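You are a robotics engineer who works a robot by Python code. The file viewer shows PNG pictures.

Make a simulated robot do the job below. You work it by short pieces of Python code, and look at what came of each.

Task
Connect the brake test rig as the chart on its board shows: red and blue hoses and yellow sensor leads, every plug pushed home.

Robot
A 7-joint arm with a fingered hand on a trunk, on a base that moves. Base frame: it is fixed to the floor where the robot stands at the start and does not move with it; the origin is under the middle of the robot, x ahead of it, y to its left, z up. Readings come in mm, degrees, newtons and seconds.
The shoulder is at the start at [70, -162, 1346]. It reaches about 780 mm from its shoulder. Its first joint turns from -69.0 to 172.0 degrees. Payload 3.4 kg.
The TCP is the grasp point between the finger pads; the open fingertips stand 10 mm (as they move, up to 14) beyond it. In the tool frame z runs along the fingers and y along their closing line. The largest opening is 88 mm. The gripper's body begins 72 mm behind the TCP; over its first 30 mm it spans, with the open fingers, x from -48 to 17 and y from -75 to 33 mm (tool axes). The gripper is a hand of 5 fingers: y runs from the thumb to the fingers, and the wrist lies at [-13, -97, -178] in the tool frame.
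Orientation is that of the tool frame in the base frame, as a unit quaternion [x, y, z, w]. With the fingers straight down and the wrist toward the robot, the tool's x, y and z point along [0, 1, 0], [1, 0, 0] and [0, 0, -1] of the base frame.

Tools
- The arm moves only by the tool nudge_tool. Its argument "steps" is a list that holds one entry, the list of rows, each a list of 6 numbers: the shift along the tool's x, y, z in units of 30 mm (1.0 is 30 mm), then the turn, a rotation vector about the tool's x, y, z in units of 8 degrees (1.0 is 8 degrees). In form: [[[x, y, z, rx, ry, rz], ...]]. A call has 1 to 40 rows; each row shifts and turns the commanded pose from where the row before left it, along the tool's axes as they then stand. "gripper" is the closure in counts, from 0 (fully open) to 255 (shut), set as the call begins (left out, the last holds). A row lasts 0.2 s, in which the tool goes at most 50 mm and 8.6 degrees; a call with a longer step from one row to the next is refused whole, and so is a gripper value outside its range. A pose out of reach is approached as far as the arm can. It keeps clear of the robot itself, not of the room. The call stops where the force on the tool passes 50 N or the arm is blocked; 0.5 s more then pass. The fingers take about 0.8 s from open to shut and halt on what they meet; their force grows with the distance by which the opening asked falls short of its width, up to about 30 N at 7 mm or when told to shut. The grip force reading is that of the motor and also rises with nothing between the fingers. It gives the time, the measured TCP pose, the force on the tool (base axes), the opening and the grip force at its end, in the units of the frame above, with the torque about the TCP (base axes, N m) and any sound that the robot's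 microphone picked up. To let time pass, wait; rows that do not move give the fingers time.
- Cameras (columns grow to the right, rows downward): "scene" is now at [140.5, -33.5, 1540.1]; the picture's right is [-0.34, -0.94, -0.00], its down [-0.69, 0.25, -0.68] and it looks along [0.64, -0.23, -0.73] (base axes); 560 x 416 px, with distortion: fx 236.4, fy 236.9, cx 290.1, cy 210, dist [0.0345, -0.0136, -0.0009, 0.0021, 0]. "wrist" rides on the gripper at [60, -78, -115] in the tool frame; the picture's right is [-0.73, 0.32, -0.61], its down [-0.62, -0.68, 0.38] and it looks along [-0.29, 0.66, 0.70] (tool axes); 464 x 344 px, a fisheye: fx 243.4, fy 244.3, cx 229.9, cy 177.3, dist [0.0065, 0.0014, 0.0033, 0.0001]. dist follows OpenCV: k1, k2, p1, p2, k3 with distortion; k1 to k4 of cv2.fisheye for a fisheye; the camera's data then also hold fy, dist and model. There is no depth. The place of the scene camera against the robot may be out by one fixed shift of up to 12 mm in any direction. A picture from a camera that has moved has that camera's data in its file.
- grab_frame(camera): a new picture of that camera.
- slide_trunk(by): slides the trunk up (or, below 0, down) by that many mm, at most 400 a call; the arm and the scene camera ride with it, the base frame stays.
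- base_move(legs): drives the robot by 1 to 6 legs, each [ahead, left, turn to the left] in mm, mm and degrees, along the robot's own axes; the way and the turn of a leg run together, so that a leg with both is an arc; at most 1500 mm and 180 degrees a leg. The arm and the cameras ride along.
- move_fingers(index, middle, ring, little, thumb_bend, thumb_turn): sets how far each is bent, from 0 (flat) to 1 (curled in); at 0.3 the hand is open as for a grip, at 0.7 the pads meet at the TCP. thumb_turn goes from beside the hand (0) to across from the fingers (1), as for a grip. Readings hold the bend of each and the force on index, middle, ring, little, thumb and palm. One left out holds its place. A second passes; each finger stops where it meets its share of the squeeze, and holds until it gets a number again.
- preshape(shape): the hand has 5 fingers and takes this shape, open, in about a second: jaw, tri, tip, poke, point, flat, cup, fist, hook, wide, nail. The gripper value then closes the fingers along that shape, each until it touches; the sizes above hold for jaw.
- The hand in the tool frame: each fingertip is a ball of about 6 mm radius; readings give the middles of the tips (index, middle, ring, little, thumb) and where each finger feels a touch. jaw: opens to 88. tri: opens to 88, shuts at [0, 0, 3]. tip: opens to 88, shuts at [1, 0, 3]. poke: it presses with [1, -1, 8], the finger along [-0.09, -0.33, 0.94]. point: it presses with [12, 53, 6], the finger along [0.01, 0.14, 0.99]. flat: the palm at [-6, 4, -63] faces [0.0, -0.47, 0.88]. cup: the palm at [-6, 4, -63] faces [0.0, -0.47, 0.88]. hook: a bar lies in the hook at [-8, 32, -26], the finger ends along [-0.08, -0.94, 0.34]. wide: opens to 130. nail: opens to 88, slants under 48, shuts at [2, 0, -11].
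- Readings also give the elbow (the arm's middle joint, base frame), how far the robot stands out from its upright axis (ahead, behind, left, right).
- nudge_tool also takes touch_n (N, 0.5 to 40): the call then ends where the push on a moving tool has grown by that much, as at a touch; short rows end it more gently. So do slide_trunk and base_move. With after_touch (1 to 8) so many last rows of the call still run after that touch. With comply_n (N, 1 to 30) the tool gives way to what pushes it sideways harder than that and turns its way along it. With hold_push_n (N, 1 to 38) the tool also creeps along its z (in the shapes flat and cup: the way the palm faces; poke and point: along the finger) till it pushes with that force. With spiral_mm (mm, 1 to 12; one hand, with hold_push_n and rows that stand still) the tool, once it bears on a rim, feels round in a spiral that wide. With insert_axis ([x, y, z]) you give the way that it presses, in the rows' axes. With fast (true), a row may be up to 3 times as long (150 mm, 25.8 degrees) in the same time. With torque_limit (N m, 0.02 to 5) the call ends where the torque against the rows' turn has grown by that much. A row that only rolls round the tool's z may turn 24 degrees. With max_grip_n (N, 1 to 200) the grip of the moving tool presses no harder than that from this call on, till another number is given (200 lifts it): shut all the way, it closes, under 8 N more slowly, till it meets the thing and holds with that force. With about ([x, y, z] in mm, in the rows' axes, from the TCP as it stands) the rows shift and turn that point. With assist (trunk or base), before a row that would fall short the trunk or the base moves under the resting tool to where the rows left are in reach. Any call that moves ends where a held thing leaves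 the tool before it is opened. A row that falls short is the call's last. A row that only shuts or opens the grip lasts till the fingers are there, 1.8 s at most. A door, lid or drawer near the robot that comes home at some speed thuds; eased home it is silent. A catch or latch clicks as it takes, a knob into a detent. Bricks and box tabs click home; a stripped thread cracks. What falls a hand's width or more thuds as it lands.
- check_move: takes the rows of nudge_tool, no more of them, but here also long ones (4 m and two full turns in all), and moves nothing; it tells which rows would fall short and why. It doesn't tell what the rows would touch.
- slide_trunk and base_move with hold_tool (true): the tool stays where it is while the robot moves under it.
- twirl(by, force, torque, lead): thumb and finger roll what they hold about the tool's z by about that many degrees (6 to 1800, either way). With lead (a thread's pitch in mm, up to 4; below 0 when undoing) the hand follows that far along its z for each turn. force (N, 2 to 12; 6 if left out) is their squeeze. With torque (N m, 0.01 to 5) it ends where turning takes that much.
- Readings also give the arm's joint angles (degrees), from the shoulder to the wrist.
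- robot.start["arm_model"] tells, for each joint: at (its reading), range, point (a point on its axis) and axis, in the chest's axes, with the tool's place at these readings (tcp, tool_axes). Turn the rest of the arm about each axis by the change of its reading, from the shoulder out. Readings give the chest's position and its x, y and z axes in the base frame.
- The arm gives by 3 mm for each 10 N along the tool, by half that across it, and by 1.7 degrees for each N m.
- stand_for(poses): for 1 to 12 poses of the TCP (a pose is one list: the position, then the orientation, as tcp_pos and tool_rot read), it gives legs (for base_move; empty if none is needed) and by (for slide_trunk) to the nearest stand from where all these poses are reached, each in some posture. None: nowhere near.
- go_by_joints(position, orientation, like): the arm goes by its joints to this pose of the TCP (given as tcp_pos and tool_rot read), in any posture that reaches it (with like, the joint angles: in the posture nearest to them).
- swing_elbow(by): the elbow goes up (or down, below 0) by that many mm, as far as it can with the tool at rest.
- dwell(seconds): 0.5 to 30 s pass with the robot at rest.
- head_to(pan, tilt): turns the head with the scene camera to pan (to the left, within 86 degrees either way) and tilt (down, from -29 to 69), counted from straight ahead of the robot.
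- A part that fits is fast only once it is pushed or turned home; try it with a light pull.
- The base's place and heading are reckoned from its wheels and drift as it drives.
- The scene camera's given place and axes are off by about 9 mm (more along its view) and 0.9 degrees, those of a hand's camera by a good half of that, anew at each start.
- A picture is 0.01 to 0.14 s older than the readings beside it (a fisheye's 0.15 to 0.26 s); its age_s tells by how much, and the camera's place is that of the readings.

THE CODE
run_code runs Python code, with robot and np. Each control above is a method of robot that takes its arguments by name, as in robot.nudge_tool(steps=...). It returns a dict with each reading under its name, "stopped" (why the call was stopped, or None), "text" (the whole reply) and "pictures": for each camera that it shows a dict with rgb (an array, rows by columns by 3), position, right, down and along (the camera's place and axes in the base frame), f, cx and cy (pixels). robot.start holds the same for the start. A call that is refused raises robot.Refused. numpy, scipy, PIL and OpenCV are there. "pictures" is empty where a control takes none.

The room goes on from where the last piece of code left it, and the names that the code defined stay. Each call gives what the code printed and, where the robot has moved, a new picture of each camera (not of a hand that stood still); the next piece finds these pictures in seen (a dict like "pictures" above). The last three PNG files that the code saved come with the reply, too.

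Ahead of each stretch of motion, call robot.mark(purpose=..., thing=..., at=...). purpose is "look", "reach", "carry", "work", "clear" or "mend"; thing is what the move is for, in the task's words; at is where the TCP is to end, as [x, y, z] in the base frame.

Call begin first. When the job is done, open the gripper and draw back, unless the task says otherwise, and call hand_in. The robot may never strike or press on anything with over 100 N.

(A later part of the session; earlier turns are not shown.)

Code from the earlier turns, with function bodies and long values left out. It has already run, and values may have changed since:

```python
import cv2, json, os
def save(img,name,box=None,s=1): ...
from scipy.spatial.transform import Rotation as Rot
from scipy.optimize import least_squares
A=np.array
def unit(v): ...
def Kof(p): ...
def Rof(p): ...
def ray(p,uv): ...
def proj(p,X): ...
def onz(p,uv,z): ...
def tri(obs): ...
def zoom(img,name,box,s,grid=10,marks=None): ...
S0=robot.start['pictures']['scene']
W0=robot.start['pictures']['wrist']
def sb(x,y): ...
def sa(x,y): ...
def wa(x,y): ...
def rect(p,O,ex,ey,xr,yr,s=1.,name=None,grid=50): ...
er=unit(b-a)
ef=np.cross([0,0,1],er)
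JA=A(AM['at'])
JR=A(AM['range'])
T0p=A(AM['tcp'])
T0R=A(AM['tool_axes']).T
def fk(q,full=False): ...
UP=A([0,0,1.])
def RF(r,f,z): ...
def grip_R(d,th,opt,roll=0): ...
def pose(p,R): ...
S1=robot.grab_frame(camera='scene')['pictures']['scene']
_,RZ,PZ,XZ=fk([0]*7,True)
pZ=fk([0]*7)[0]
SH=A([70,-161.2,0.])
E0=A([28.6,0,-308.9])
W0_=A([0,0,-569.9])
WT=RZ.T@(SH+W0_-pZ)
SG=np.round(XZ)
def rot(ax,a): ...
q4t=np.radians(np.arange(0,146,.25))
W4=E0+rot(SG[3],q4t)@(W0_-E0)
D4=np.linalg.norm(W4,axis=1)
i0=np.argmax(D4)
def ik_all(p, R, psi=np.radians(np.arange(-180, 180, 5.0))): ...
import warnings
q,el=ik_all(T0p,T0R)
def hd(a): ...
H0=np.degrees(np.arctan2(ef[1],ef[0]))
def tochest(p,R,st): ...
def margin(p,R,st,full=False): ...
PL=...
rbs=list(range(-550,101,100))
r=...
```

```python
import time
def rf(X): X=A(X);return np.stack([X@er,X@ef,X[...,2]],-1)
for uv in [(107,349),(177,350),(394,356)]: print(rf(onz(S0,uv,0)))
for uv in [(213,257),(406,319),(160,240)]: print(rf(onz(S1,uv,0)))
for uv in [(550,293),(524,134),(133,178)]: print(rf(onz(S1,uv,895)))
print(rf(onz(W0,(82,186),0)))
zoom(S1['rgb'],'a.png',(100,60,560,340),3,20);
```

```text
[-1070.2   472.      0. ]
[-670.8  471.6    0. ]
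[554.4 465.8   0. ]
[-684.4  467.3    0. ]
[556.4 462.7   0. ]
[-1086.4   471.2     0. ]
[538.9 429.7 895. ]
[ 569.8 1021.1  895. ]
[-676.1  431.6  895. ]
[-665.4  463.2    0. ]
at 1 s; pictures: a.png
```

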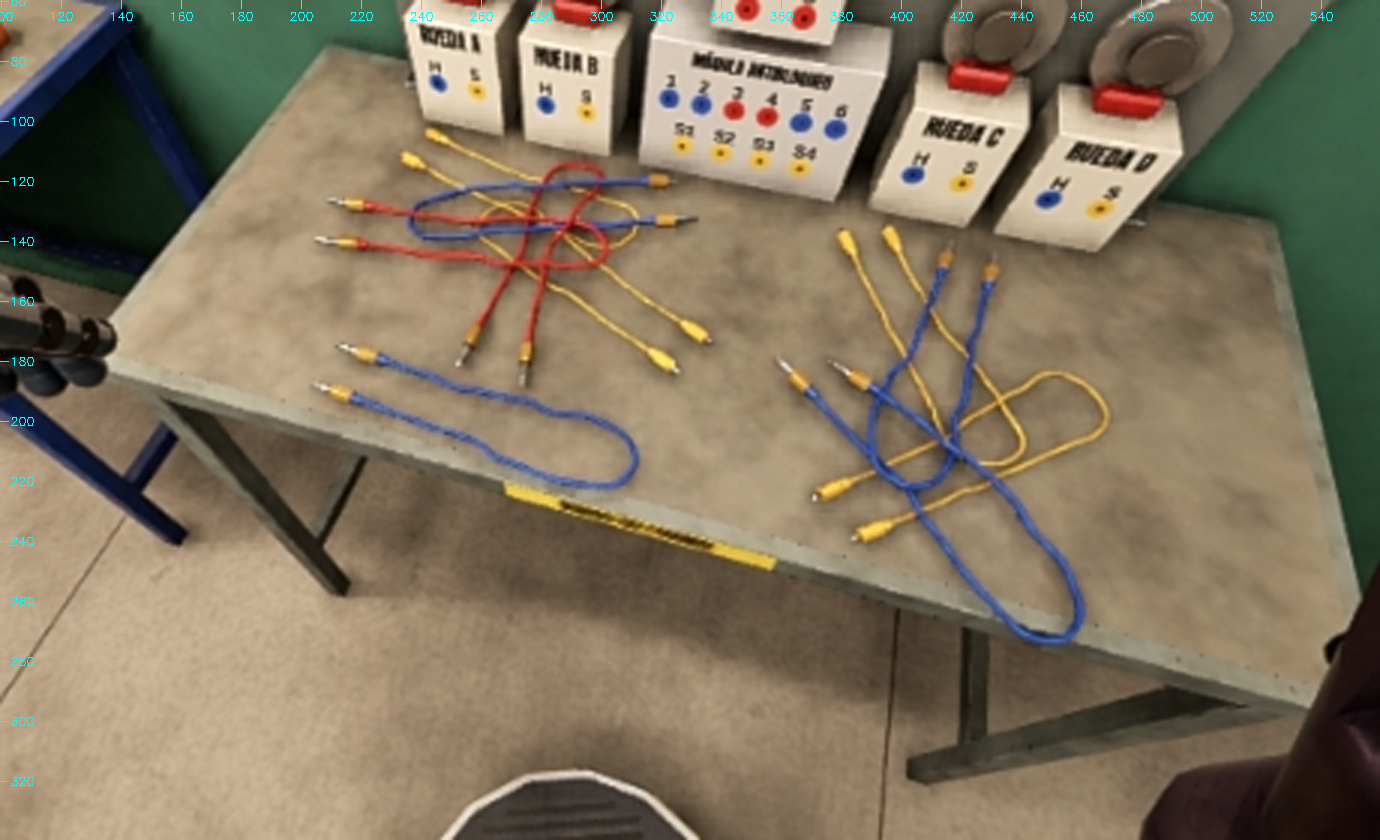

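```python
g=RF(-260,310,0);print(g)
robot.mark(purpose='reach',thing='yellow sensor lead',at=[228.6+g[0],150+g[1],1343])
r=robot.base_move(legs=[[float(g[0]),float(g[1]),0]],touch_n=15);print(r['text'])
r=robot.head_to(pan=-22,tilt=55)
S2=robot.grab_frame(camera='scene')['pictures']['scene'];W2=robot.grab_frame(camera='wrist')['pictures']['wrist']
zoom(S2['rgb'],'a.png',(160,0,560,330),3.5,20);
```

```text
[382.7 131.3   0. ]
time_s: 9.6
tcp_pos: [611.7, 276.9, 1345.1]
tool_rot: [0.71, 0.704, 0.001, 0.0]
ft_force: [0.5, -1.0, -1.1]
wrist_torque: [-0.01, -0.01, 0.0]
width: 87.2
grasp_force: 0.2
shape: jaw
bend: [0.3, 0.3, 0.3, 0.3, 0.3, 0.97]
finger forces: [0.1, 0.1, 0.0, 0.0, 0.0, 0.1]
fingertips: [[4.9, 48.9, 2.0], [-9.7, 50.7, 3.0], [-23.0, 49.8, -0.5], [-36.2, 48.5, -15.8], [0.4, -50.6, 1.1]]
joint angles: [152.6, -7.0, -84.5, 116.2, -66.2, 80.8, -57.5]
elbow: [587.6, 34.5, 1618.9]
trunk travel left (down, up): [-833.0, 107.0]
robot x, y, heading: [383.3, 127.2, -0.7]
stands out: [292.0, 261.0, 261.0, 261.0]
chest position: [381.3, 129.8, 1346.7]
chest axes: [[1.0, -0.0095, 0.0001], [0.0095, 1.0, 0.0004], [-0.0001, -0.0004, 1.0]]
head pan, tilt: [-3.9, 60.0]
at 11 s; pictures: scene, wrist, a.png
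```

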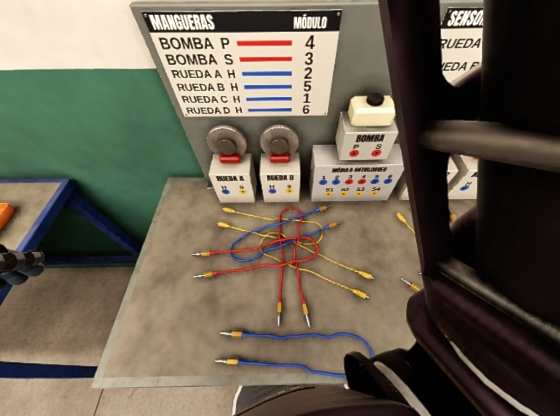

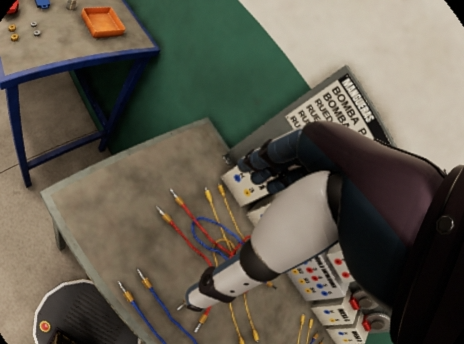

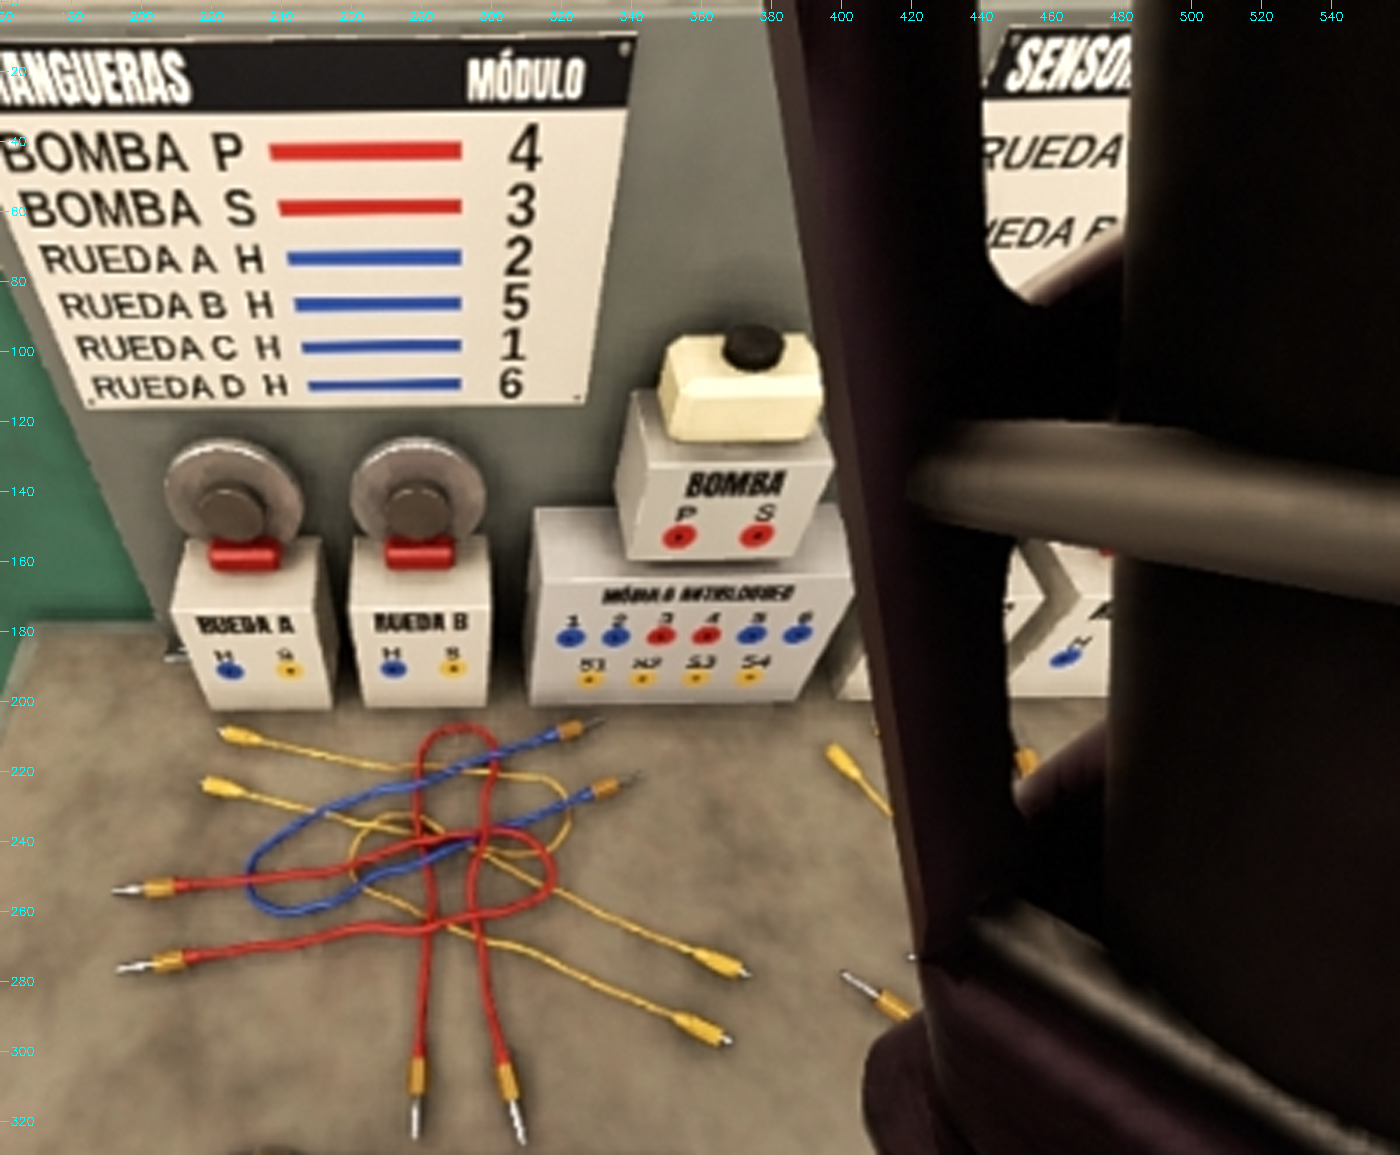

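```python
last=r
def Rq(r): return Rot.from_quat(r['tool_rot']).as_matrix()
def chest(r): return A(r['chest position']),A(r['chest axes']).T
def stand(r):
    c,Rc=chest(r);x=rf(c);return (x[0],x[1],np.degrees(np.arctan2(Rc[1,0],Rc[0,0]))-H0,x[2])
st=stand(last);print(st)
for zc in (1346,1280,1220):
    s_=st[:3]+(zc,)
    print(zc,[int(margin(RF(r_,f,903),grip_R(hd(a),33,'A'),s_)) for (r_,f,a) in PL.values()])
    print('  ',[[int(margin(RF(r_,897,950),grip_R(ef,33,'A',ro),s_)) for ro in (0,20,40)] for r_ in (-465,-300,-138,10,191,339)])
Rg=grip_R(hd(20),33,'A');pg=RF(87,845,903)-Rg[:,2]*170
m,qg,el=margin(pg,Rg,st,True);print(rf(pg),m,qg,el)
c,Rc=chest(last);q0=A(last['joint angles'])
for t in np.linspace(0,1,11):
    p,R,pts,_=fk(q0+(qg-q0)*t,True);print(rf(c+Rc@p),rf(c+Rc@pts[3]),rf(c+Rc@pts[5]))
```

```text
(np.float64(-258.15695508902513), np.float64(309.22271349168903), np.float64(20.50000578361463), np.float64(1346.7))
1346 [25, 26, 37, 37, 40, 41, -1, 2, 44, 28, 11, 16, 56, 46, 31, 36, 42, 49, 21, 11]
   [[-1, 12, 29], [3, 16, 29], [4, 17, 25], [25, 29, 37], [55, 46, 33], [-1, -1, -1]]
1280 [-1, 13, 21, 12, 28, 29, -1, 9, 30, 13, 12, 10, 51, 48, 19, 37, 34, 38, 22, 5]
   [[-1, 12, 26], [1, 11, 25], [0, 12, 31], [20, 29, 43], [49, 43, 46], [28, -1, -1]]
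1220 [-1, -1, 18, 9, 19, 20, -1, 9, 26, 17, 13, 7, 46, 45, 9, 30, 29, 34, 25, 13]
   [[-1, 10, 22], [-1, 11, 22], [-1, 8, 25], [20, 30, 37], [47, 52, 53], [39, 11, -1]]
[ 118.7  758.  1045.6] 19.18383996200157 [ -45.   126.1  -42.4  124.8  -10.8  -58.5 -131.2] [ 202.6 -422.1  102.8]
[-479.2  470.4 1344.8] [-241.4  536.6 1617.1] [-433.   384.1 1522.4]
[-486.   450.3 1360.3] [-204.6  643.3 1561.1] [-412.6  483.7 1546.5]
[-491.3  475.8 1395.8] [-154.8  714.7 1470.8] [-382.4  593.4 1520.1]
[-486.9  554.  1411.9] [ -91.3  737.9 1371.5] [-336.5  685.  1449.2]
[-458.8  661.1 1378.4] [ -19.   715.  1291.3] [-272.9  738.7 1354. ]
[-395.1  757.9 1293.5] [  52.5  662.  1251.6] [-195.1  748.9 1261.2]
[-294.2  813.2 1184.5] [ 111.4  603.5 1260. ] [-111.9  724.6 1193.6]
[-168.4  819.9 1090.3] [ 146.2  563.7 1308.1] [ -35.3  684.6 1162. ]
[ -41.4  796.  1038.8] [ 149.8  558.6 1373.9] [  23.4  648.5 1162. ]
[  60.6  769.2 1031.6] [ 121.3  590.5 1429.3] [  56.9  628.3 1177.5]
[ 118.6  758.2 1045.8] [  66.3  646.8 1449.5] [  64.3  624.  1187.9]
at 11 s; pictures: none, as the robot has not moved
```

```python
def show(p,R,st):
    q,el=ik_all(*tochest(p,R,st),psi=np.radians(np.arange(-180,180,15.)))
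    for a,b in zip(q,el): print('  ',a,b)
show(pg,Rg,st);print();show(RF(10,897,932),grip_R(ef,33,'A',15),st);print();show(RF(-138,897,932),grip_R(ef,33,'A',30),st);print();show(RF(-411,897,953),grip_R(ef,33,'A',35),st)
print();show(RF(-60,663,903),grip_R(hd(-118),33,'A',0),st)
```

```text
[108.3  32.7 135.8 124.8 -15.8 -66.3 -95. ] [ 313.  -344.9   58.6]
   [ 118.7   41.7  138.1  124.8  -14.4  -62.6 -110.1] [ 271.4 -380.9   86.1]
   [ 130.5   50.9  138.3  124.8  -11.9  -59.4 -125.8] [ 220.9 -412.8  100.9]
   [ 145.3   59.8  134.7  124.8   -8.3  -56.9 -142.2] [ 164.9 -438.4  101.9]
   [ 166.8   67.7  124.1  124.8   -4.   -55.4 -159.1] [ 107.4 -456.    89.2]
   [-56.5  48.2  41.5 124.8  14.9 -63.7 118.2] [ -78.1 -404.2 -123.6]
   [-45.2  39.1  42.3 124.8  16.  -67.5 103.3] [ -76.8 -370.9 -175.3]
   [-35.   30.2  45.2 124.8  16.  -71.4  88.8] [ -60.6 -334.2 -221.9]
   [-25.   21.9  49.4 124.8  14.9 -75.2  74.6] [ -30.7 -296.6 -260.3]
   [-14.8  14.4  55.  124.8  13.  -78.6  60.6] [  10.9 -260.6 -287.9]
   [ 66.7   4.1 113.  124.8 -11.2 -80.7 -38.1] [ 346.8 -209.7 -131.5]
   [ 77.7   9.7 120.4 124.8 -13.7 -77.6 -52.1] [ 360.4 -237.3  -78.2]
   [ 88.1  16.4 126.7 124.8 -15.3 -74.1 -66.2] [ 359.1 -270.6  -26.5]
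   [ 98.2  24.2 131.9 124.8 -16.1 -70.2 -80.4] [ 342.9 -307.3   20.2]
   [ 98.2  24.2 131.9 124.8 163.9  70.2  99.6] [ 342.9 -307.3   20.2]
   [ -61.3  138.3  -41.9  124.8  -14.4  -62.6 -110.1] [ 271.4 -380.9   86.1]
   [ -49.5  129.1  -41.7  124.8  -11.9  -59.4 -125.8] [ 220.9 -412.8  100.9]
   [ -34.7  120.2  -45.3  124.8   -8.3  -56.9 -142.2] [ 164.9 -438.4  101.9]
   [ -13.2  112.3  -55.9  124.8   -4.   -55.4 -159.1] [ 107.4 -456.    89.2]
   [  61.   108.3 -109.   124.8    5.4  -55.7  166.6] [   2.9 -462.9   26.5]
   [  90.8  114.4 -128.2  124.8    9.5  -57.6  149.9] [ -36.8 -451.8  -19.1]
   [ 109.8  122.7 -136.3  124.8   12.7  -60.3  133.7] [ -64.5 -431.8  -70.3]
   [ 123.5  131.8 -138.5  124.8   14.9  -63.7  118.2] [ -78.1 -404.2 -123.6]
   [ 134.8  140.9 -137.7  124.8   16.   -67.5  103.3] [ -76.8 -370.9 -175.3]

   [  76.9   64.  -127.5   89.4   35.4  -55.  -170.9] [ 217.7 -429.   -52.3]
   [ 30.5  65.8 -62.   89.4  26.4 -66.7 166.9] [ 157.6 -432.5 -122.3]
   [ 14.5  59.4 -36.3  89.4  20.5 -71.2 155.8] [ 135.4 -418.3 -160.8]
   [  6.7  50.7 -18.5  89.4  14.  -74.6 144.5] [ 120.7 -394.6 -198. ]
   [  3.9  41.2  -5.   89.4   7.  -76.7 133. ] [ 114.3 -362.9 -231.5]
   [  4.   31.5   6.4  89.4  -0.2 -77.3 121.4] [ 116.8 -325.4 -259. ]
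   [  6.2  22.   16.8  89.4  -7.5 -76.6 109.8] [ 127.9 -284.6 -278.6]
   [ 10.   13.   27.1  89.4 -14.5 -74.4  98.4] [ 147.  -243.4 -289. ]
   [ 15.3   4.8  37.8  89.4 -21.  -71.   87.1] [ 172.6 -204.6 -289.5]
   [ 22.   -2.2  49.1  89.4 -26.8 -66.4  76. ] [ 203.2 -170.7 -280. ]
   [ 30.   -7.8  61.2  89.4 -31.7 -60.8  64.9] [ 236.5 -144.1 -261.2]
   [ 39.1 -11.5  74.2  89.4 -35.6 -54.5  53.8] [ 270.3 -126.7 -234.4]
   [ 48.9 -13.   87.7  89.4 -38.1 -47.7  42.2] [ 302.3 -119.5 -201.3]
   [ 58.8 -12.2 101.4  89.4 -38.8 -40.6  29.5] [ 330.4 -123.1 -164.3]
   [ 68.2  -9.2 114.6  89.4 -36.8 -33.7  14.6] [ 352.5 -137.3 -125.9]
   [ 76.6  -4.3 127.   89.4 -30.6 -27.3  -4. ] [ 367.3 -161.   -88.7]
   [ 83.7   2.3 138.6  89.4 -18.  -22.5 -28.6] [ 373.6 -192.7  -55.1]
   [  76.9   64.  -127.5   89.4 -144.6   55.     9.1] [ 217.7 -429.   -52.3]
   [  54.7   67.7  -95.8   89.4 -148.6   61.2   -2. ] [ 185.7 -436.1  -85.3]
   [  30.5   65.8  -62.    89.4 -153.6   66.7  -13.1] [ 157.6 -432.5 -122.3]
   [  14.5   59.4  -36.3   89.4 -159.5   71.2  -24.2] [ 135.4 -418.3 -160.8]
   [ 15.3   4.8  37.8  89.4 159.   71.  -92.9] [ 172.6 -204.6 -289.5]
   [  22.    -2.2   49.1   89.4  153.2   66.4 -104. ] [ 203.2 -170.7 -280. ]
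   [  30.    -7.8   61.2   89.4  148.3   60.8 -115.1] [ 236.5 -144.1 -261.2]
   [  39.1  -11.5   74.2   89.4  144.4   54.5 -126.2] [ 270.3 -126.7 -234.4]
   [  48.9  -13.    87.7   89.4  141.9   47.7 -137.8] [ 302.3 -119.5 -201.3]
   [  58.8  -12.2  101.4   89.4  141.2   40.6 -150.5] [ 330.4 -123.1 -164.3]
   [  68.2   -9.2  114.6   89.4  143.2   33.7 -165.4] [ 352.5 -137.3 -125.9]
   [ 83.7   2.3 138.6  89.4 162.   22.5 151.4] [ 373.6 -192.7  -55.1]

   [  86.    47.6 -138.7   93.5   42.4  -48.7 -150.8] [ 290.4 -376.4  -36.9]
   [  73.6   53.8 -117.9   93.5   39.8  -56.4 -161.9] [ 260.7 -395.6  -70.2]
   [ 25.5  49.1 -45.2  93.5  24.4 -75.4 165.9] [ 181.7 -381.4 -187.8]
   [ 17.   41.  -28.1  93.5  17.4 -79.6 154.7] [ 164.7 -353.8 -224. ]
   [ 18.1  -7.2  30.8  93.5 -21.2 -77.6  96.7] [ 189.4 -137.1 -285.3]
   [ 24.3 -15.2  43.2  93.5 -27.8 -72.7  85.7] [ 213.8  -99.  -267.7]
   [ 32.4 -21.7  56.9  93.5 -33.4 -66.7  74.9] [ 241.8  -69.4 -241.4]
   [ 74.9 -22.8 120.   93.5 -42.3 -36.5  28.6] [350.5 -64.4 -90.5]
   [ 83.4 -16.7 134.   93.5 -37.6 -28.9  11.9] [367.5 -92.  -54.3]
   [ 90.   -9.  146.7  93.5 -26.2 -22.6 -11.1] [ 377.6 -128.5  -23.9]
   [  86.    47.6 -138.7   93.5 -137.6   48.7   29.2] [ 290.4 -376.4  -36.9]
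   [  73.6   53.8 -117.9   93.5 -140.2   56.4   18.1] [ 260.7 -395.6  -70.2]
   [  56.6   56.5  -92.8   93.5 -144.3   63.6    7.4] [ 231.4 -403.  -108.2]
   [  39.    54.7  -67.1   93.5 -149.4   70.    -3.2] [ 204.4 -398.2 -148.3]
   [  25.5   49.1  -45.2   93.5 -155.6   75.4  -14.1] [ 181.7 -381.4 -187.8]
   [  17.    41.   -28.1   93.5 -162.6   79.6  -25.3] [ 164.7 -353.8 -224. ]
   [ 18.1  -7.2  30.8  93.5 158.8  77.6 -83.3] [ 189.4 -137.1 -285.3]
   [ 24.3 -15.2  43.2  93.5 152.2  72.7 -94.3] [ 213.8  -99.  -267.7]
   [  32.4  -21.7   56.9   93.5  146.6   66.7 -105.1] [ 241.8  -69.4 -241.4]
   [  74.9  -22.8  120.    93.5  137.7   36.5 -151.4] [350.5 -64.4 -90.5]
   [  83.4  -16.7  134.    93.5  142.4   28.9 -168.1] [367.5 -92.  -54.3]
   [ 90.   -9.  146.7  93.5 153.8  22.6 168.9] [ 377.6 -128.5  -23.9]

   [  88.2    3.1 -142.8   68.4   76.3  -47.6 -147.2] [ 378.5 -160.7  -32.6]
   [  82.8    8.7 -129.4   68.4   66.6  -56.2 -150.9] [ 374.  -186.   -56.8]
   [  76.1   12.8 -115.3   68.4   57.1  -64.2 -155.8] [ 365.1 -204.6  -85.4]
   [  68.5   15.2 -100.6   68.4   47.4  -71.4 -161.8] [ 352.4 -215.2 -116.6]
   [  60.5   15.6  -85.6   68.4   37.3  -77.5 -168.8] [ 336.8 -217.  -148.2]
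   [  88.2    3.1 -142.8   68.4 -103.7   47.6   32.8] [ 378.5 -160.7  -32.6]
   [  82.8    8.7 -129.4   68.4 -113.4   56.2   29.1] [ 374.  -186.   -56.8]
   [  76.1   12.8 -115.3   68.4 -122.9   64.2   24.2] [ 365.1 -204.6  -85.4]
   [  68.5   15.2 -100.6   68.4 -132.6   71.4   18.2] [ 352.4 -215.2 -116.6]
   [  60.5   15.6  -85.6   68.4 -142.7   77.5   11.2] [ 336.8 -217.  -148.2]

   [  75.2   46.7 -137.2   79.4  125.6  -70.8 -107.3] [ 283.  -372.8  -78. ]
   [  64.4   52.1 -116.8   79.4  113.4  -79.8 -102.1] [ 253.8 -389.1 -102.5]
   [  78.1   -2.4  143.7   79.4 -136.2  -64.8 -170.4] [ 368.  -165.4  -86.2]
   [  75.2   46.7 -137.2   79.4  -54.4   70.8   72.7] [ 283.  -372.8  -78. ]
   [  64.4   52.1 -116.8   79.4  -66.6   79.8   77.9] [ 253.8 -389.1 -102.5]
   [ 72.1  -8.8 131.   79.4  57.2  72.7   2.6] [ 357.9 -135.1 -112.5]
   [ 78.1  -2.4 143.7  79.4  43.8  64.8   9.6] [ 368.  -165.4  -86.2]
at 11 s; pictures: none, as the robot has not moved
```

```python
def margin(p,R,st,full=False):
    q,el=ik_all(*tochest(p,R,st))
    ok=(el[:,2]+st[3]>1020)&(el[:,2]<0)&(el[:,1]<-150)&(q[:,5]<0)&(abs(q[:,4])<110)&(q[:,2]>-100)&(q[:,2]<90) if len(q) else []
    if not np.any(ok): return (-1,None,None) if full else -1
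    q=q[ok];el=el[ok];lo=JR[:,0].copy();lo[3]=15
    m=(np.minimum(q-lo,JR[:,1]-q)*[1,1.5,1,1,1,1.3,1]).min(1);i=np.argmax(m)
    return (m[i],q[i],el[i]) if full else m[i]
print(list(PL))
for rb,fb in ((-258,309),(-400,309),(-100,309)):
 for zc in (1346,1400,1450):
    s_=(rb,fb,20.5,zc)
    print(s_,[int(margin(RF(r_,f,903),grip_R(hd(a),33,'A'),s_)) for (r_,f,a) in PL.values()])
    print('  ',[[int(margin(RF(r_,897,950),grip_R(ef,33,'A',ro),s_)) for ro in (0,20,40)] for r_ in (-465,-300,-138,10,191,339)])
```

```text
['B1a', 'B1b', 'R1a', 'R1b', 'R2a', 'R2b', 'B2a', 'B2b', 'Y1a', 'Y1b', 'Y2a', 'Y2b', 'B3a', 'B3b', 'B4a', 'B4b', 'Y3a', 'Y3b', 'Y4a', 'Y4b']
(-258, 309, 20.5, 1346) [25, 26, 36, 37, 40, 41, -1, -1, 41, 28, -1, -1, 49, 46, 27, 35, 41, 47, -1, -1]
   [[-1, -1, 8], [-1, -1, 10], [-1, -1, 11], [25, 16, 30], [50, 46, 33], [-1, -1, -1]]
(-258, 309, 20.5, 1400) [37, 38, 46, 46, 53, 39, -1, -1, 26, 38, -1, 0, 40, 26, 30, 37, 55, 48, -1, -1]
   [[-1, -1, -1], [-1, 3, 9], [9, 12, 19], [32, 27, 37], [44, 37, 12], [-1, -1, -1]]
(-258, 309, 20.5, 1450) [48, 42, 41, 50, 49, 35, -1, -1, -1, -1, -1, 3, 13, -1, 34, 44, 45, 27, -1, -1]
   [[-1, -1, -1], [-1, 9, 23], [19, 24, 28], [39, 36, 46], [25, 16, -1], [-1, -1, -1]]
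(-400, 309, 20.5, 1346) [15, 16, 37, 28, 34, 14, -1, 0, 43, 37, -1, -1, -1, -1, 33, 30, 48, 23, -1, -1]
   [[-1, -1, 10], [-1, 0, 9], [22, 14, 29], [42, 39, 46], [-1, -1, -1], [-1, -1, -1]]
(-400, 309, 20.5, 1400) [28, 30, 49, 41, 32, 18, -1, -1, 54, 48, -1, -1, -1, -1, 39, -1, 30, -1, -1, -1]
   [[-1, 2, 9], [5, 9, 17], [31, 26, 36], [50, 45, 32], [-1, -1, -1], [-1, -1, -1]]
(-400, 309, 20.5, 1450) [37, 30, 63, 54, 30, 16, -1, -1, 36, 52, -1, 7, -1, -1, 36, -1, -1, -1, -1, -1]
   [[-1, 9, 22], [15, 22, 26], [38, 36, 45], [35, 32, 2], [-1, -1, -1], [-1, -1, -1]]
(-100, 309, 20.5, 1346) [-1, -1, -1, -1, 54, 48, -1, -1, -1, -1, -1, -1, 28, 34, 17, 26, 29, 35, 11, 7]
   [[-1, -1, -1], [-1, -1, 9], [-1, -1, 10], [-1, 0, 10], [27, 23, 34], [47, 44, 37]]
(-100, 309, 20.5, 1400) [-1, -1, -1, -1, 55, 48, -1, -1, -1, -1, -1, -1, 34, 43, 25, 31, 39, 44, 17, 13]
   [[-1, -1, -1], [-1, -1, -1], [-1, 3, 9], [5, 9, 18], [34, 30, 41], [46, 40, 19]]
(-100, 309, 20.5, 1450) [-1, -1, -1, -1, 41, 39, -1, -1, -1, -1, -1, 0, 42, 41, 27, 34, 46, 49, 23, 19]
   [[-1, -1, -1], [-1, -1, -1], [-1, 9, 23], [18, 24, 27], [42, 38, 46], [28, 21, -1]]
at 11 s; pictures: none, as the robot has not moved
```

```python
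s_=st[:3]+(st[3]+50,)
Rg=grip_R(hd(20),33,'A');pg=RF(87,845,903)-Rg[:,2]*150
m,qg,el=margin(pg,Rg,s_,True);print(rf(pg),m,qg,el)
for t in np.linspace(0,1,11):
    p,R,pts,_=fk(q0+(qg-q0)*t,True);print(rf(c+Rc@p+UP*50),rf(c+Rc@pts[3]+UP*50),rf(c+Rc@pts[5]+UP*50))
```

```text
[ 114.9  768.2 1028.8] 28.30542563497195 [-36.7  33.2  33.  114.3   7.3 -59.2 100.6] [ -60.2 -343.2 -214.9]
[-479.2  470.4 1394.8] [-241.4  536.6 1667.1] [-433.   384.1 1572.4]
[-495.1  374.9 1415.2] [-248.   618.6 1614.9] [-421.1  421.9 1598.1]
[-496.8  338.7 1508.3] [-246.2  682.2 1538.7] [-406.   487.3 1612.4]
[-490.4  397.8 1614.8] [-233.6  720.  1446.6] [-385.6  570.9 1600.3]
[-473.   538.2 1670.5] [-209.   727.9 1348.9] [-356.   656.6 1554.5]
[-435.3  710.  1639.2] [-172.5  705.4 1257.4] [-313.   726.1 1478.2]
[-368.7  855.8 1525.7] [-125.9  656.3 1183.2] [-254.7  765.5 1384.3]
[-271.   935.2 1365.4] [ -72.6  587.9 1135.5] [-182.2  768.6 1291.2]
[-148.5  936.  1205.6] [ -16.7  510.4 1119.6] [-100.2  739.3 1217.5]
[ -14.5  871.  1086.1] [  37.1  435.2 1136.4] [ -16.4  689.2 1176. ]
[ 114.7  768.4 1029. ] [  84.3  373.  1181.8] [  60.6  634.2 1171.2]
at 11 s; pictures: none, as the robot has not moved
```

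```python
for tgt in [(120,660,1030),(140,690,1030),(150,640,1010)]:
    pg=RF(*tgt);m,qg,el=margin(pg,Rg,s_,True);print(rf(pg),m,qg,el)
    for t in np.linspace(0.4,1,7):
        p,R,pts,_=fk(q0+(qg-q0)*t,True);print('   ',rf(c+Rc@p+UP*50),rf(c+Rc@pts[3]+UP*50),rf(c+Rc@pts[5]+UP*50))
```

```text
[ 120.  660. 1030.] 18.20605021788714 [-45.9  10.6  47.1 125.8  13.6 -52.2  80.8] [-131.9 -238.4 -222.6]
    [-426.6  488.1 1687.9] [-251.7  709.6 1330.6] [-355.7  625.5 1556.5]
    [-391.8  666.1 1664.8] [-223.8  678.8 1233.8] [-315.5  696.3 1479.2]
    [-333.6  818.3 1547.6] [-184.3  618.6 1155.1] [-259.3  734.1 1378.7]
    [-245.9  895.8 1374.5] [-136.5  536.2 1104.7] [-186.8  728.3 1276.5]
    [-132.   881.8 1201. ] [ -84.5  441.9 1090.2] [-102.4  681.2 1197. ]
    [  -4.4  791.5 1076.7] [ -33.5  348.6 1114.2] [ -14.6  606.5 1159.5]
    [ 119.8  660.2 1030.2] [  11.3  269.1 1174.1] [  65.6  526.  1172.4]
[ 140.  690. 1030.] 23.832277104111597 [-41.   15.2  48.5 120.2  16.1 -53.9  78.3] [-107.5 -262.9 -233.2]
    [-429.7  504.2 1699.2] [-242.9  715.5 1341.1] [-352.2  636.5 1566.4]
    [-390.5  686.9 1673.7] [-214.   689.4 1245.6] [-309.7  711.  1489.2]
    [-326.4  842.2 1553.7] [-173.9  634.8 1166.4] [-250.7  752.4 1388.2]
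    [-232.7  921.1 1378.6] [-125.5  558.  1113.6] [-175.4  750.5 1285. ]
    [-114.4  908.2 1204.1] [ -72.9  468.7 1094.4] [ -88.1  707.  1203.6]
    [  15.5  819.4 1079. ] [ -20.9  378.8 1111.7] [   2.5  635.3 1163.2]
    [ 139.8  690.2 1030.2] [  25.7  300.5 1163.5] [  85.6  556.  1172.4]
[ 150.  640. 1010.] 25.25038637989303 [-40.5   4.1  56.  118.7  24.2 -48.   61.6] [-116.9 -206.8 -243.4]
    [-407.2  490.4 1715.5] [-263.9  706.8 1343.2] [-354.2  628.8 1577.1]
    [-367.8  681.9 1691.5] [-240.8  680.3 1247.3] [-313.1  709.1 1498. ]
    [-305.9  844.4 1564. ] [-206.3  625.1 1166.2] [-254.9  754.5 1389.4]
    [-215.3  923.1 1375. ] [-163.2  546.5 1110.3] [-178.4  750.6 1274.8]
    [ -99.6  899.3 1186.7] [-115.1  453.6 1087.7] [ -87.7  696.9 1182.6]
    [  28.1  791.3 1054.7] [ -66.9  357.9 1102.3] [   7.8  607.2 1137.4]
    [ 149.8  640.2 1010.2] [ -23.6  272.1 1153.3] [  95.6  506.  1152.4]
at 11 s; pictures: none, as the robot has not moved
```

```python
pg=RF(135,670,1035);m,qg,el=margin(pg,Rg,s_,True);print(m,qg)
robot.mark(purpose='reach',thing='yellow sensor lead (C S - S4)',at=pg.tolist())
r=robot.slide_trunk(by=45)
r=robot.preshape(shape='tip');print(r['fingertips'],r['bend'],r['width'])
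try:
    r=robot.go_by_joints(position=pg.tolist(),orientation=Rot.from_matrix(Rg).as_quat().tolist(),like=[-25,25,40,118,10,-60,85]);print(r['text'])
except robot.Refused as e: print('refused',e)
last=r
```

```text
20.471478396036048 [-44.3  12.7  49.4 123.5  16.8 -53.1  78.4]
[[0.3, 47.5, 1.9], [-6.8, -3.0, -35.9], [-21.2, -6.1, -42.7], [-30.1, -7.8, -45.6], [0.4, -50.6, 1.1]] [0.31, 0.9, 0.93, 0.92, 0.33, 0.97] 86.0
time_s: 21.2
tcp_pos: [575.3, -365.0, 1035.1]
tool_rot: [0.959, -0.01, 0.283, 0.001]
ft_force: [1.2, -0.5, -0.7]
wrist_torque: [0.01, -0.01, -0.03]
width: 85.9
grasp_force: 0.0
shape: tip
bend: [0.31, 0.93, 0.95, 0.96, 0.3, 0.97]
finger forces: [0.0, 0.0, 0.0, 0.1, 0.1, 0.1]
fingertips: [[0.3, 47.5, 1.9], [-6.9, -3.1, -40.4], [-20.7, -6.4, -45.7], [-30.9, -6.9, -52.5], [0.4, -50.6, 1.1]]
joint angles: [-40.5, 9.4, 52.7, 125.0, 18.7, -56.3, 71.7]
elbow: [268.9, -103.9, 1150.8]
trunk travel left (down, up): [-878.0, 62.0]
robot x, y, heading: [383.3, 127.1, -0.7]
stands out: [261.0, 261.0, 261.0, 550.0]
chest position: [381.1, 127.8, 1392.3]
chest axes: [[1.0, -0.0095, 0.001], [0.0095, 1.0, 0.0019], [-0.001, -0.0019, 1.0]]
head pan, tilt: [-21.9, 55.0]
at 21 s; pictures: scene, wrist
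```

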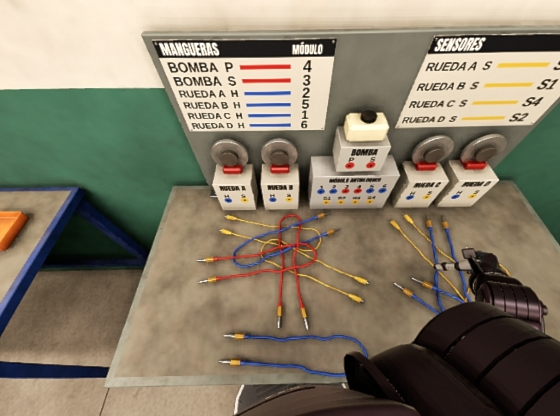

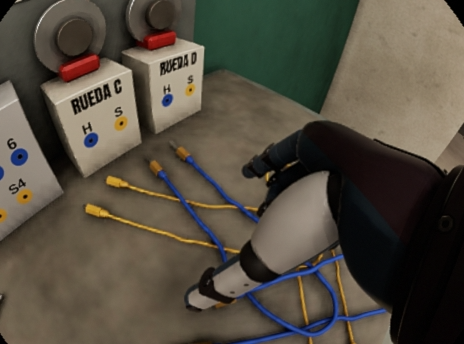

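```python
def grab(cam,n=1):
    rs=[robot.grab_frame(camera=cam)['pictures'][cam] for _ in range(n)]
    p=dict(rs[-1]);p['rgb']=np.mean([x['rgb'] for x in rs],0).round().astype(np.uint8);return p
S3=grab('scene',3);W3=grab('wrist',3);R3_=last
zoom(W3['rgb'],'a.png',(0,40,240,250),6,20);zoom(S3['rgb'],'b.png',(370,130,560,320),6,20);zoom(S3['rgb'],'c.png',(390,25,560,135),6,20);
print(robot.grab_frame(camera='wrist')['text'])
```

```text
taken
at 21 s; pictures: a.png, b.png, c.png
```

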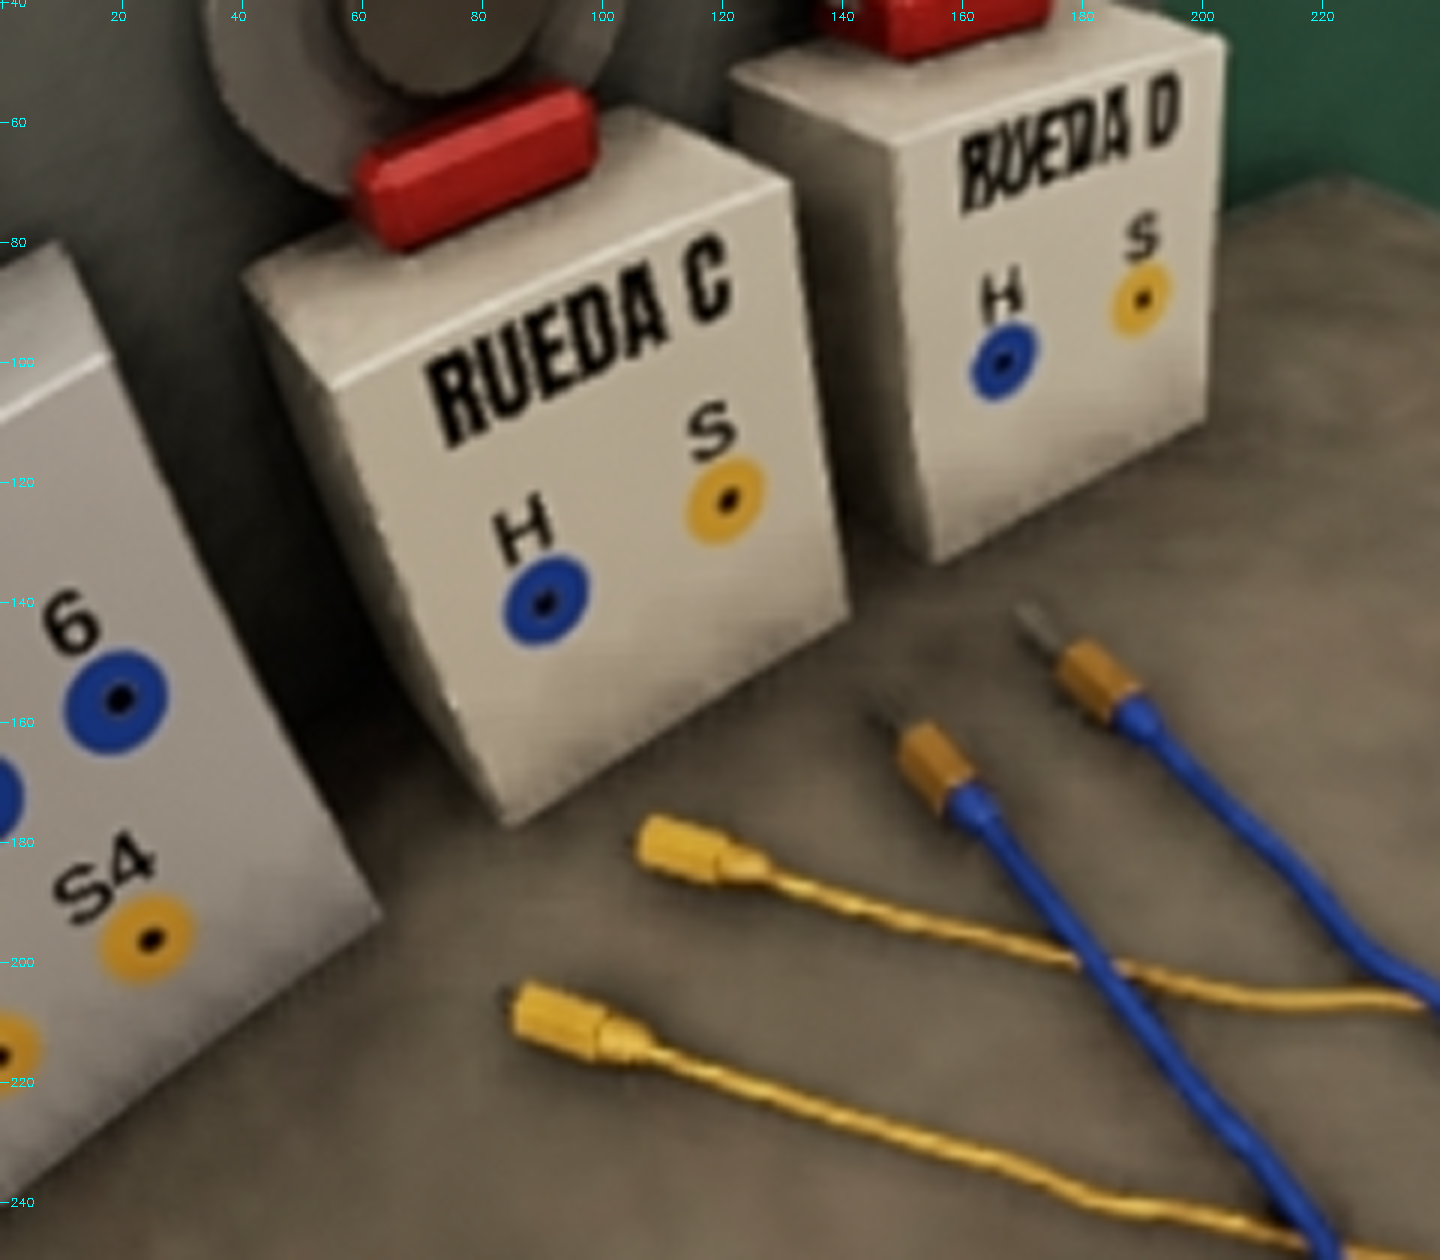

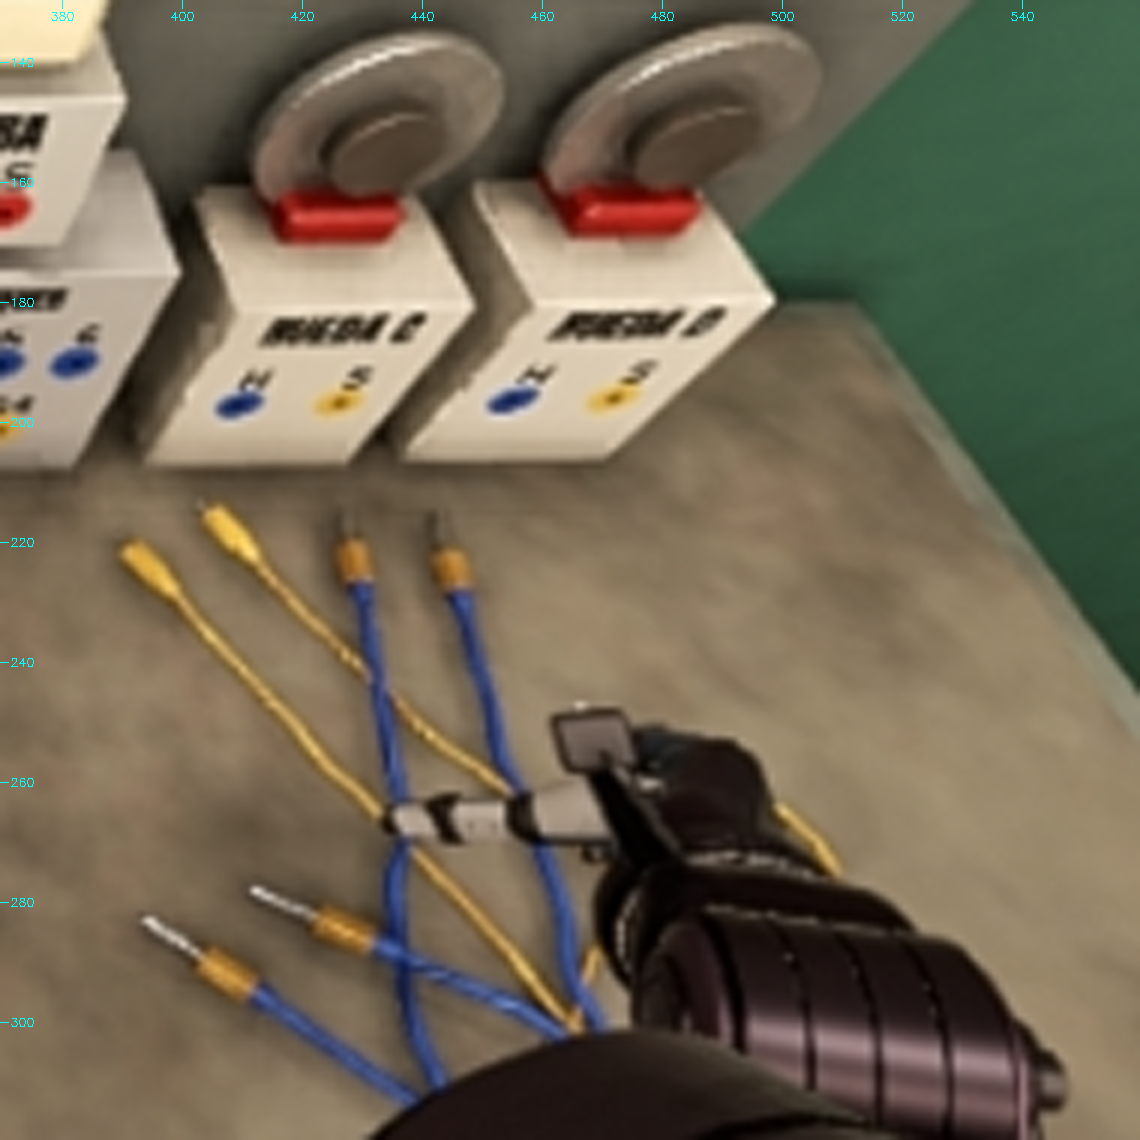

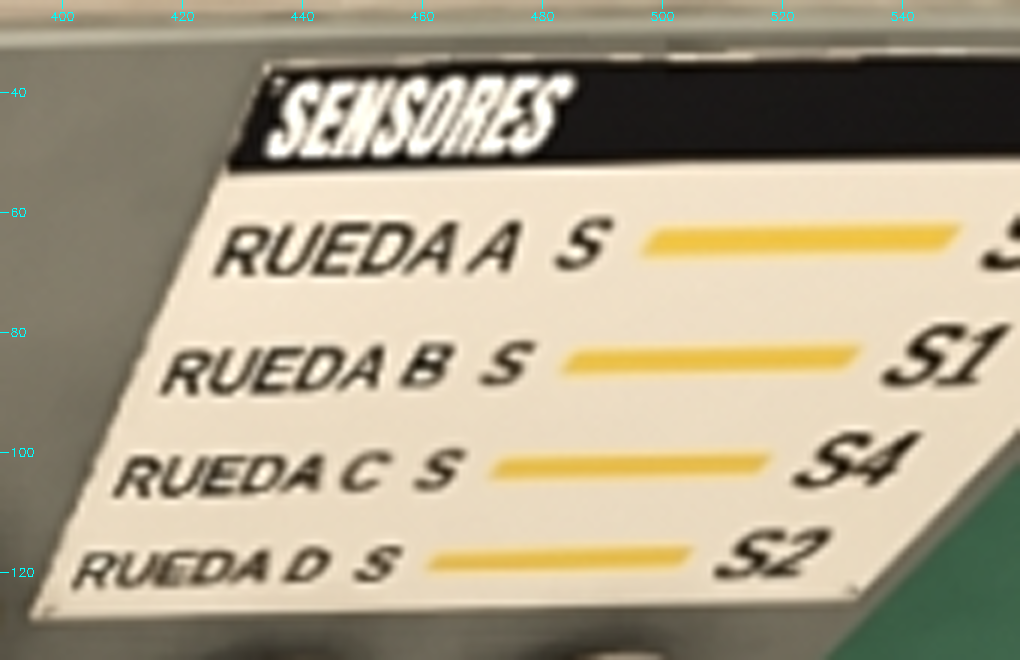

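```python
SOCK={'AH':(-465,953),'AS':(-411,953),'BH':(-318,953),'BS':(-263,953),'CH':(136,953),'CS':(191,953),'DH':(285,953),'DS':(339,953),
'1':(-162,991),'2':(-123,991),'3':(-84,991),'4':(-45,991),'5':(-6,991),'6':(33,991),'S1':(-138,932),'S2':(-89,932),'S3':(-39,932),'S4':(10,932),'P':(-94,1103),'S':(-35,1103)}
def scol(k): return 'r' if k in('3','4','P','S') else 'y' if 'S' in k else 'b'
def cmask(rgb,c):
    x=rgb.astype(float)+4;R,G,B=x[...,0],x[...,1],x[...,2]
    if c=='b': return (B>1.35*R)&(B>1.2*G)&(B>40)
    if c=='r': return (R>2*G)&(R>2*B)&(R>60)
    return (R>1.7*B)&(G>1.4*B)&(G>.6*R)&(R>70)
def onplane(p,uv,X0,n):
    d=ray(p,uv);return p['position']+d*(((X0-p['position'])@n)/(d@n))[...,None]
def fit_disc(p,X,ex,col,search=14,RD=12.,RH=3.2):
    n=np.cross(UP,ex);uv=proj(p,X);H,W=p['rgb'].shape[:2]
    if (X-p['position'])@p['along']<20 or not(6<uv[0]<W-6 and 6<uv[1]<H-6): return None
    s=1.;Lh=search+13
    im=rect(p,X,ex,UP,(-Lh,Lh+1),(-Lh,Lh+1),1,None,0);m=cmask(im,col).astype(np.float32)
    yy,xx=np.mgrid[-13:14,-13:14];rr=np.hypot(xx,yy);t=((rr<RD)&(rr>4)).astype(np.float32)-.6*(rr>RD+.5)
    sc=cv2.matchTemplate(m,t.astype(np.float32),cv2.TM_CCORR)/((rr<RD)&(rr>4)).sum();j=np.unravel_index(np.argmax(sc),sc.shape)
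    if sc.max()<.45: return None
    X=X+ex*(j[1]-search)+UP*(j[0]-search)
    cs=proj(p,[X+ex*a+UP*b for a in(-20,20) for b in(-20,20)]);x0,y0=np.floor(cs.min(0)-2).astype(int);x1,y1=np.ceil(cs.max(0)+3).astype(int)
    x0=max(x0,0);y0=max(y0,0);x1=min(x1,W);y1=min(y1,H);ss=3
    gu,gv=np.meshgrid((np.arange((x1-x0)*ss)+.5)/ss-.5+x0,(np.arange((y1-y0)*ss)+.5)/ss-.5+y0)
    P=onplane(p,np.c_[gu.ravel(),gv.ravel()],X,n)-X;a=(P@ex).reshape(gu.shape);b=P[:,2].reshape(gu.shape)
    dn=lambda m:cv2.resize(m,(x1-x0,y1-y0),interpolation=cv2.INTER_AREA)
    pix=np.linalg.norm(X-p['position'])/p['f']
    sel=(dn(np.hypot(a,b))<RD+2+pix)&(dn(b)<RD+.5)
    Y=(p['rgb'][y0:y1,x0:x1].astype(float)@[.299,.587,.114])[sel]
    if len(Y)<14: return None
    def res(v):
        rr=np.hypot(a-v[0],b-v[1]);w=pix/ss
        M=np.stack([np.ones(len(Y))]+[dn(cv2.GaussianBlur(np.clip((R_-rr)/w/1.5+.5,0,1),(0,0),.65*ss))[sel] for R_ in(RD,RH)],1)
        return M@np.linalg.lstsq(M,Y,rcond=None)[0]-Y
    o=least_squares(res,[0,0],diff_step=None,x_scale=1,jac='2-point',max_nfev=15)
    Xc=X+ex*o.x[0]+UP*o.x[1]
    return proj(p,Xc),float(np.std(o.fun)/np.std(Y)),float(sc.max())
VIEWS=[]
def addview(p,cam,stand_id,Xs,ex,search=14,pc=None,skip=(),thr=.45):
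    obs={}
    for k,X in Xs.items():
        if k in skip: continue
        o=fit_disc(pc or p,X,ex,scol(k),search)
        if o is not None and o[1]<thr: obs[k]=o[0]
    VIEWS.append(dict(p={k:v for k,v in p.items() if k!='rgb'},cam=cam,st=stand_id,obs=obs));return obs
X0s={k:RF(r_,917,z) for k,(r_,z) in SOCK.items()}
for p,cam,sid in((S0,'scene',0),(S1,'scene',0),(W0,'wrist',0),(S2,'scene',1),(S3,'scene',1),(W2,'wrist',1),(W3,'wrist',1)):
    o=addview(p,cam,sid,X0s,er,18);print(cam,sid,{k:(v-proj(p,X0s[k])).round(1).tolist() for k,v in o.items()})
```

```text
scene 0 {'AH': [0.1, 0.1], 'AS': [0.2, 0.2], 'BH': [0.2, 0.1], 'BS': [0.1, 0.3], 'CH': [0.1, 0.1], 'CS': [-0.0, 0.1], 'DH': [-0.1, 0.2], 'DS': [0.1, 0.2], '1': [0.2, 0.1], '2': [0.1, 0.0], '3': [0.1, 0.0], '4': [0.2, 0.0], '5': [0.2, 0.0], '6': [0.2, 0.1], 'S1': [0.0, 0.1], 'S2': [0.2, 0.0], 'S3': [-0.0, 0.0], 'S4': [0.1, 0.0], 'P': [0.3, -0.1], 'S': [0.1, -0.1]}
scene 0 {'AH': [-0.9, 0.5], 'AS': [-0.8, 0.6], 'BH': [-0.6, 0.7], 'BS': [-0.8, 0.9], 'CH': [-0.6, 1.2], 'CS': [-0.6, 1.2], 'DH': [-0.8, 1.3], 'DS': [-0.8, 1.4], '1': [-0.5, 0.7], '2': [-0.5, 0.8], '3': [-0.5, 0.7], '4': [-0.5, 0.9], '5': [-0.4, 0.9], '6': [-0.3, 1.0], 'S1': [-0.6, 0.8], 'S2': [-0.5, 0.6], 'S3': [-0.7, 0.8], 'S4': [-0.7, 0.8], 'P': [-0.2, 0.7], 'S': [-0.5, 0.6]}
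wrist 0 {'AH': [-0.1, 1.1], 'AS': [-0.1, 1.2], 'BH': [0.0, 1.3], 'BS': [-0.8, 4.1], 'DS': [2.0, 1.3]}
scene 1 {'AH': [-0.0, -1.5], 'AS': [-0.1, -1.2], 'BH': [-0.3, -1.2], 'BS': [-0.7, -1.0], 'DH': [-1.9, -0.3], '1': [-0.7, -1.0], '2': [-0.9, -1.0], '3': [-0.9, -0.9], '4': [-1.0, -0.8], '5': [-1.1, -0.7], '6': [-1.2, -0.7], 'S1': [-0.9, -1.2], 'S2': [-1.0, -1.1], 'S3': [-1.3, -1.0], 'S4': [-1.1, -1.0], 'P': [-0.8, -0.6], 'S': [-1.3, -0.4]}
scene 1 {'AH': [-0.1, -1.6], 'AS': [-0.1, -1.5], 'BH': [-0.4, -1.4], 'BS': [-0.7, -1.3], 'CH': [-1.4, -0.7], 'CS': [-1.6, -0.6], 'DH': [-1.9, -0.5], 'DS': [-1.8, -0.4], '1': [-0.7, -1.3], '2': [-0.7, -1.2], '3': [-0.7, -1.3], '4': [-0.9, -1.1], '5': [-0.9, -1.0], '6': [-1.1, -1.0], 'S1': [-0.8, -1.3], 'S2': [-0.6, -1.1], 'S3': [-1.2, -1.0], 'S4': [-1.1, -1.0], 'P': [-0.7, -1.0], 'S': [-1.1, -0.9]}
wrist 1 {'AH': [1.1, -0.0], 'AS': [0.8, 0.1], 'CH': [-0.2, 0.2], '3': [0.5, 0.0], '4': [0.3, 0.1], '5': [0.2, 0.1], '6': [0.2, 0.1], 'S4': [0.1, 0.0], 'P': [0.6, 0.1], 'S': [0.4, -0.1]}
wrist 1 {'CH': [5.4, -3.0], 'CS': [4.1, -1.8], 'DH': [2.3, -0.5], 'DS': [1.9, -0.1], '6': [8.1, -5.6], 'S4': [6.3, -6.2]}
at 21 s; pictures: none, as the robot has not moved
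```

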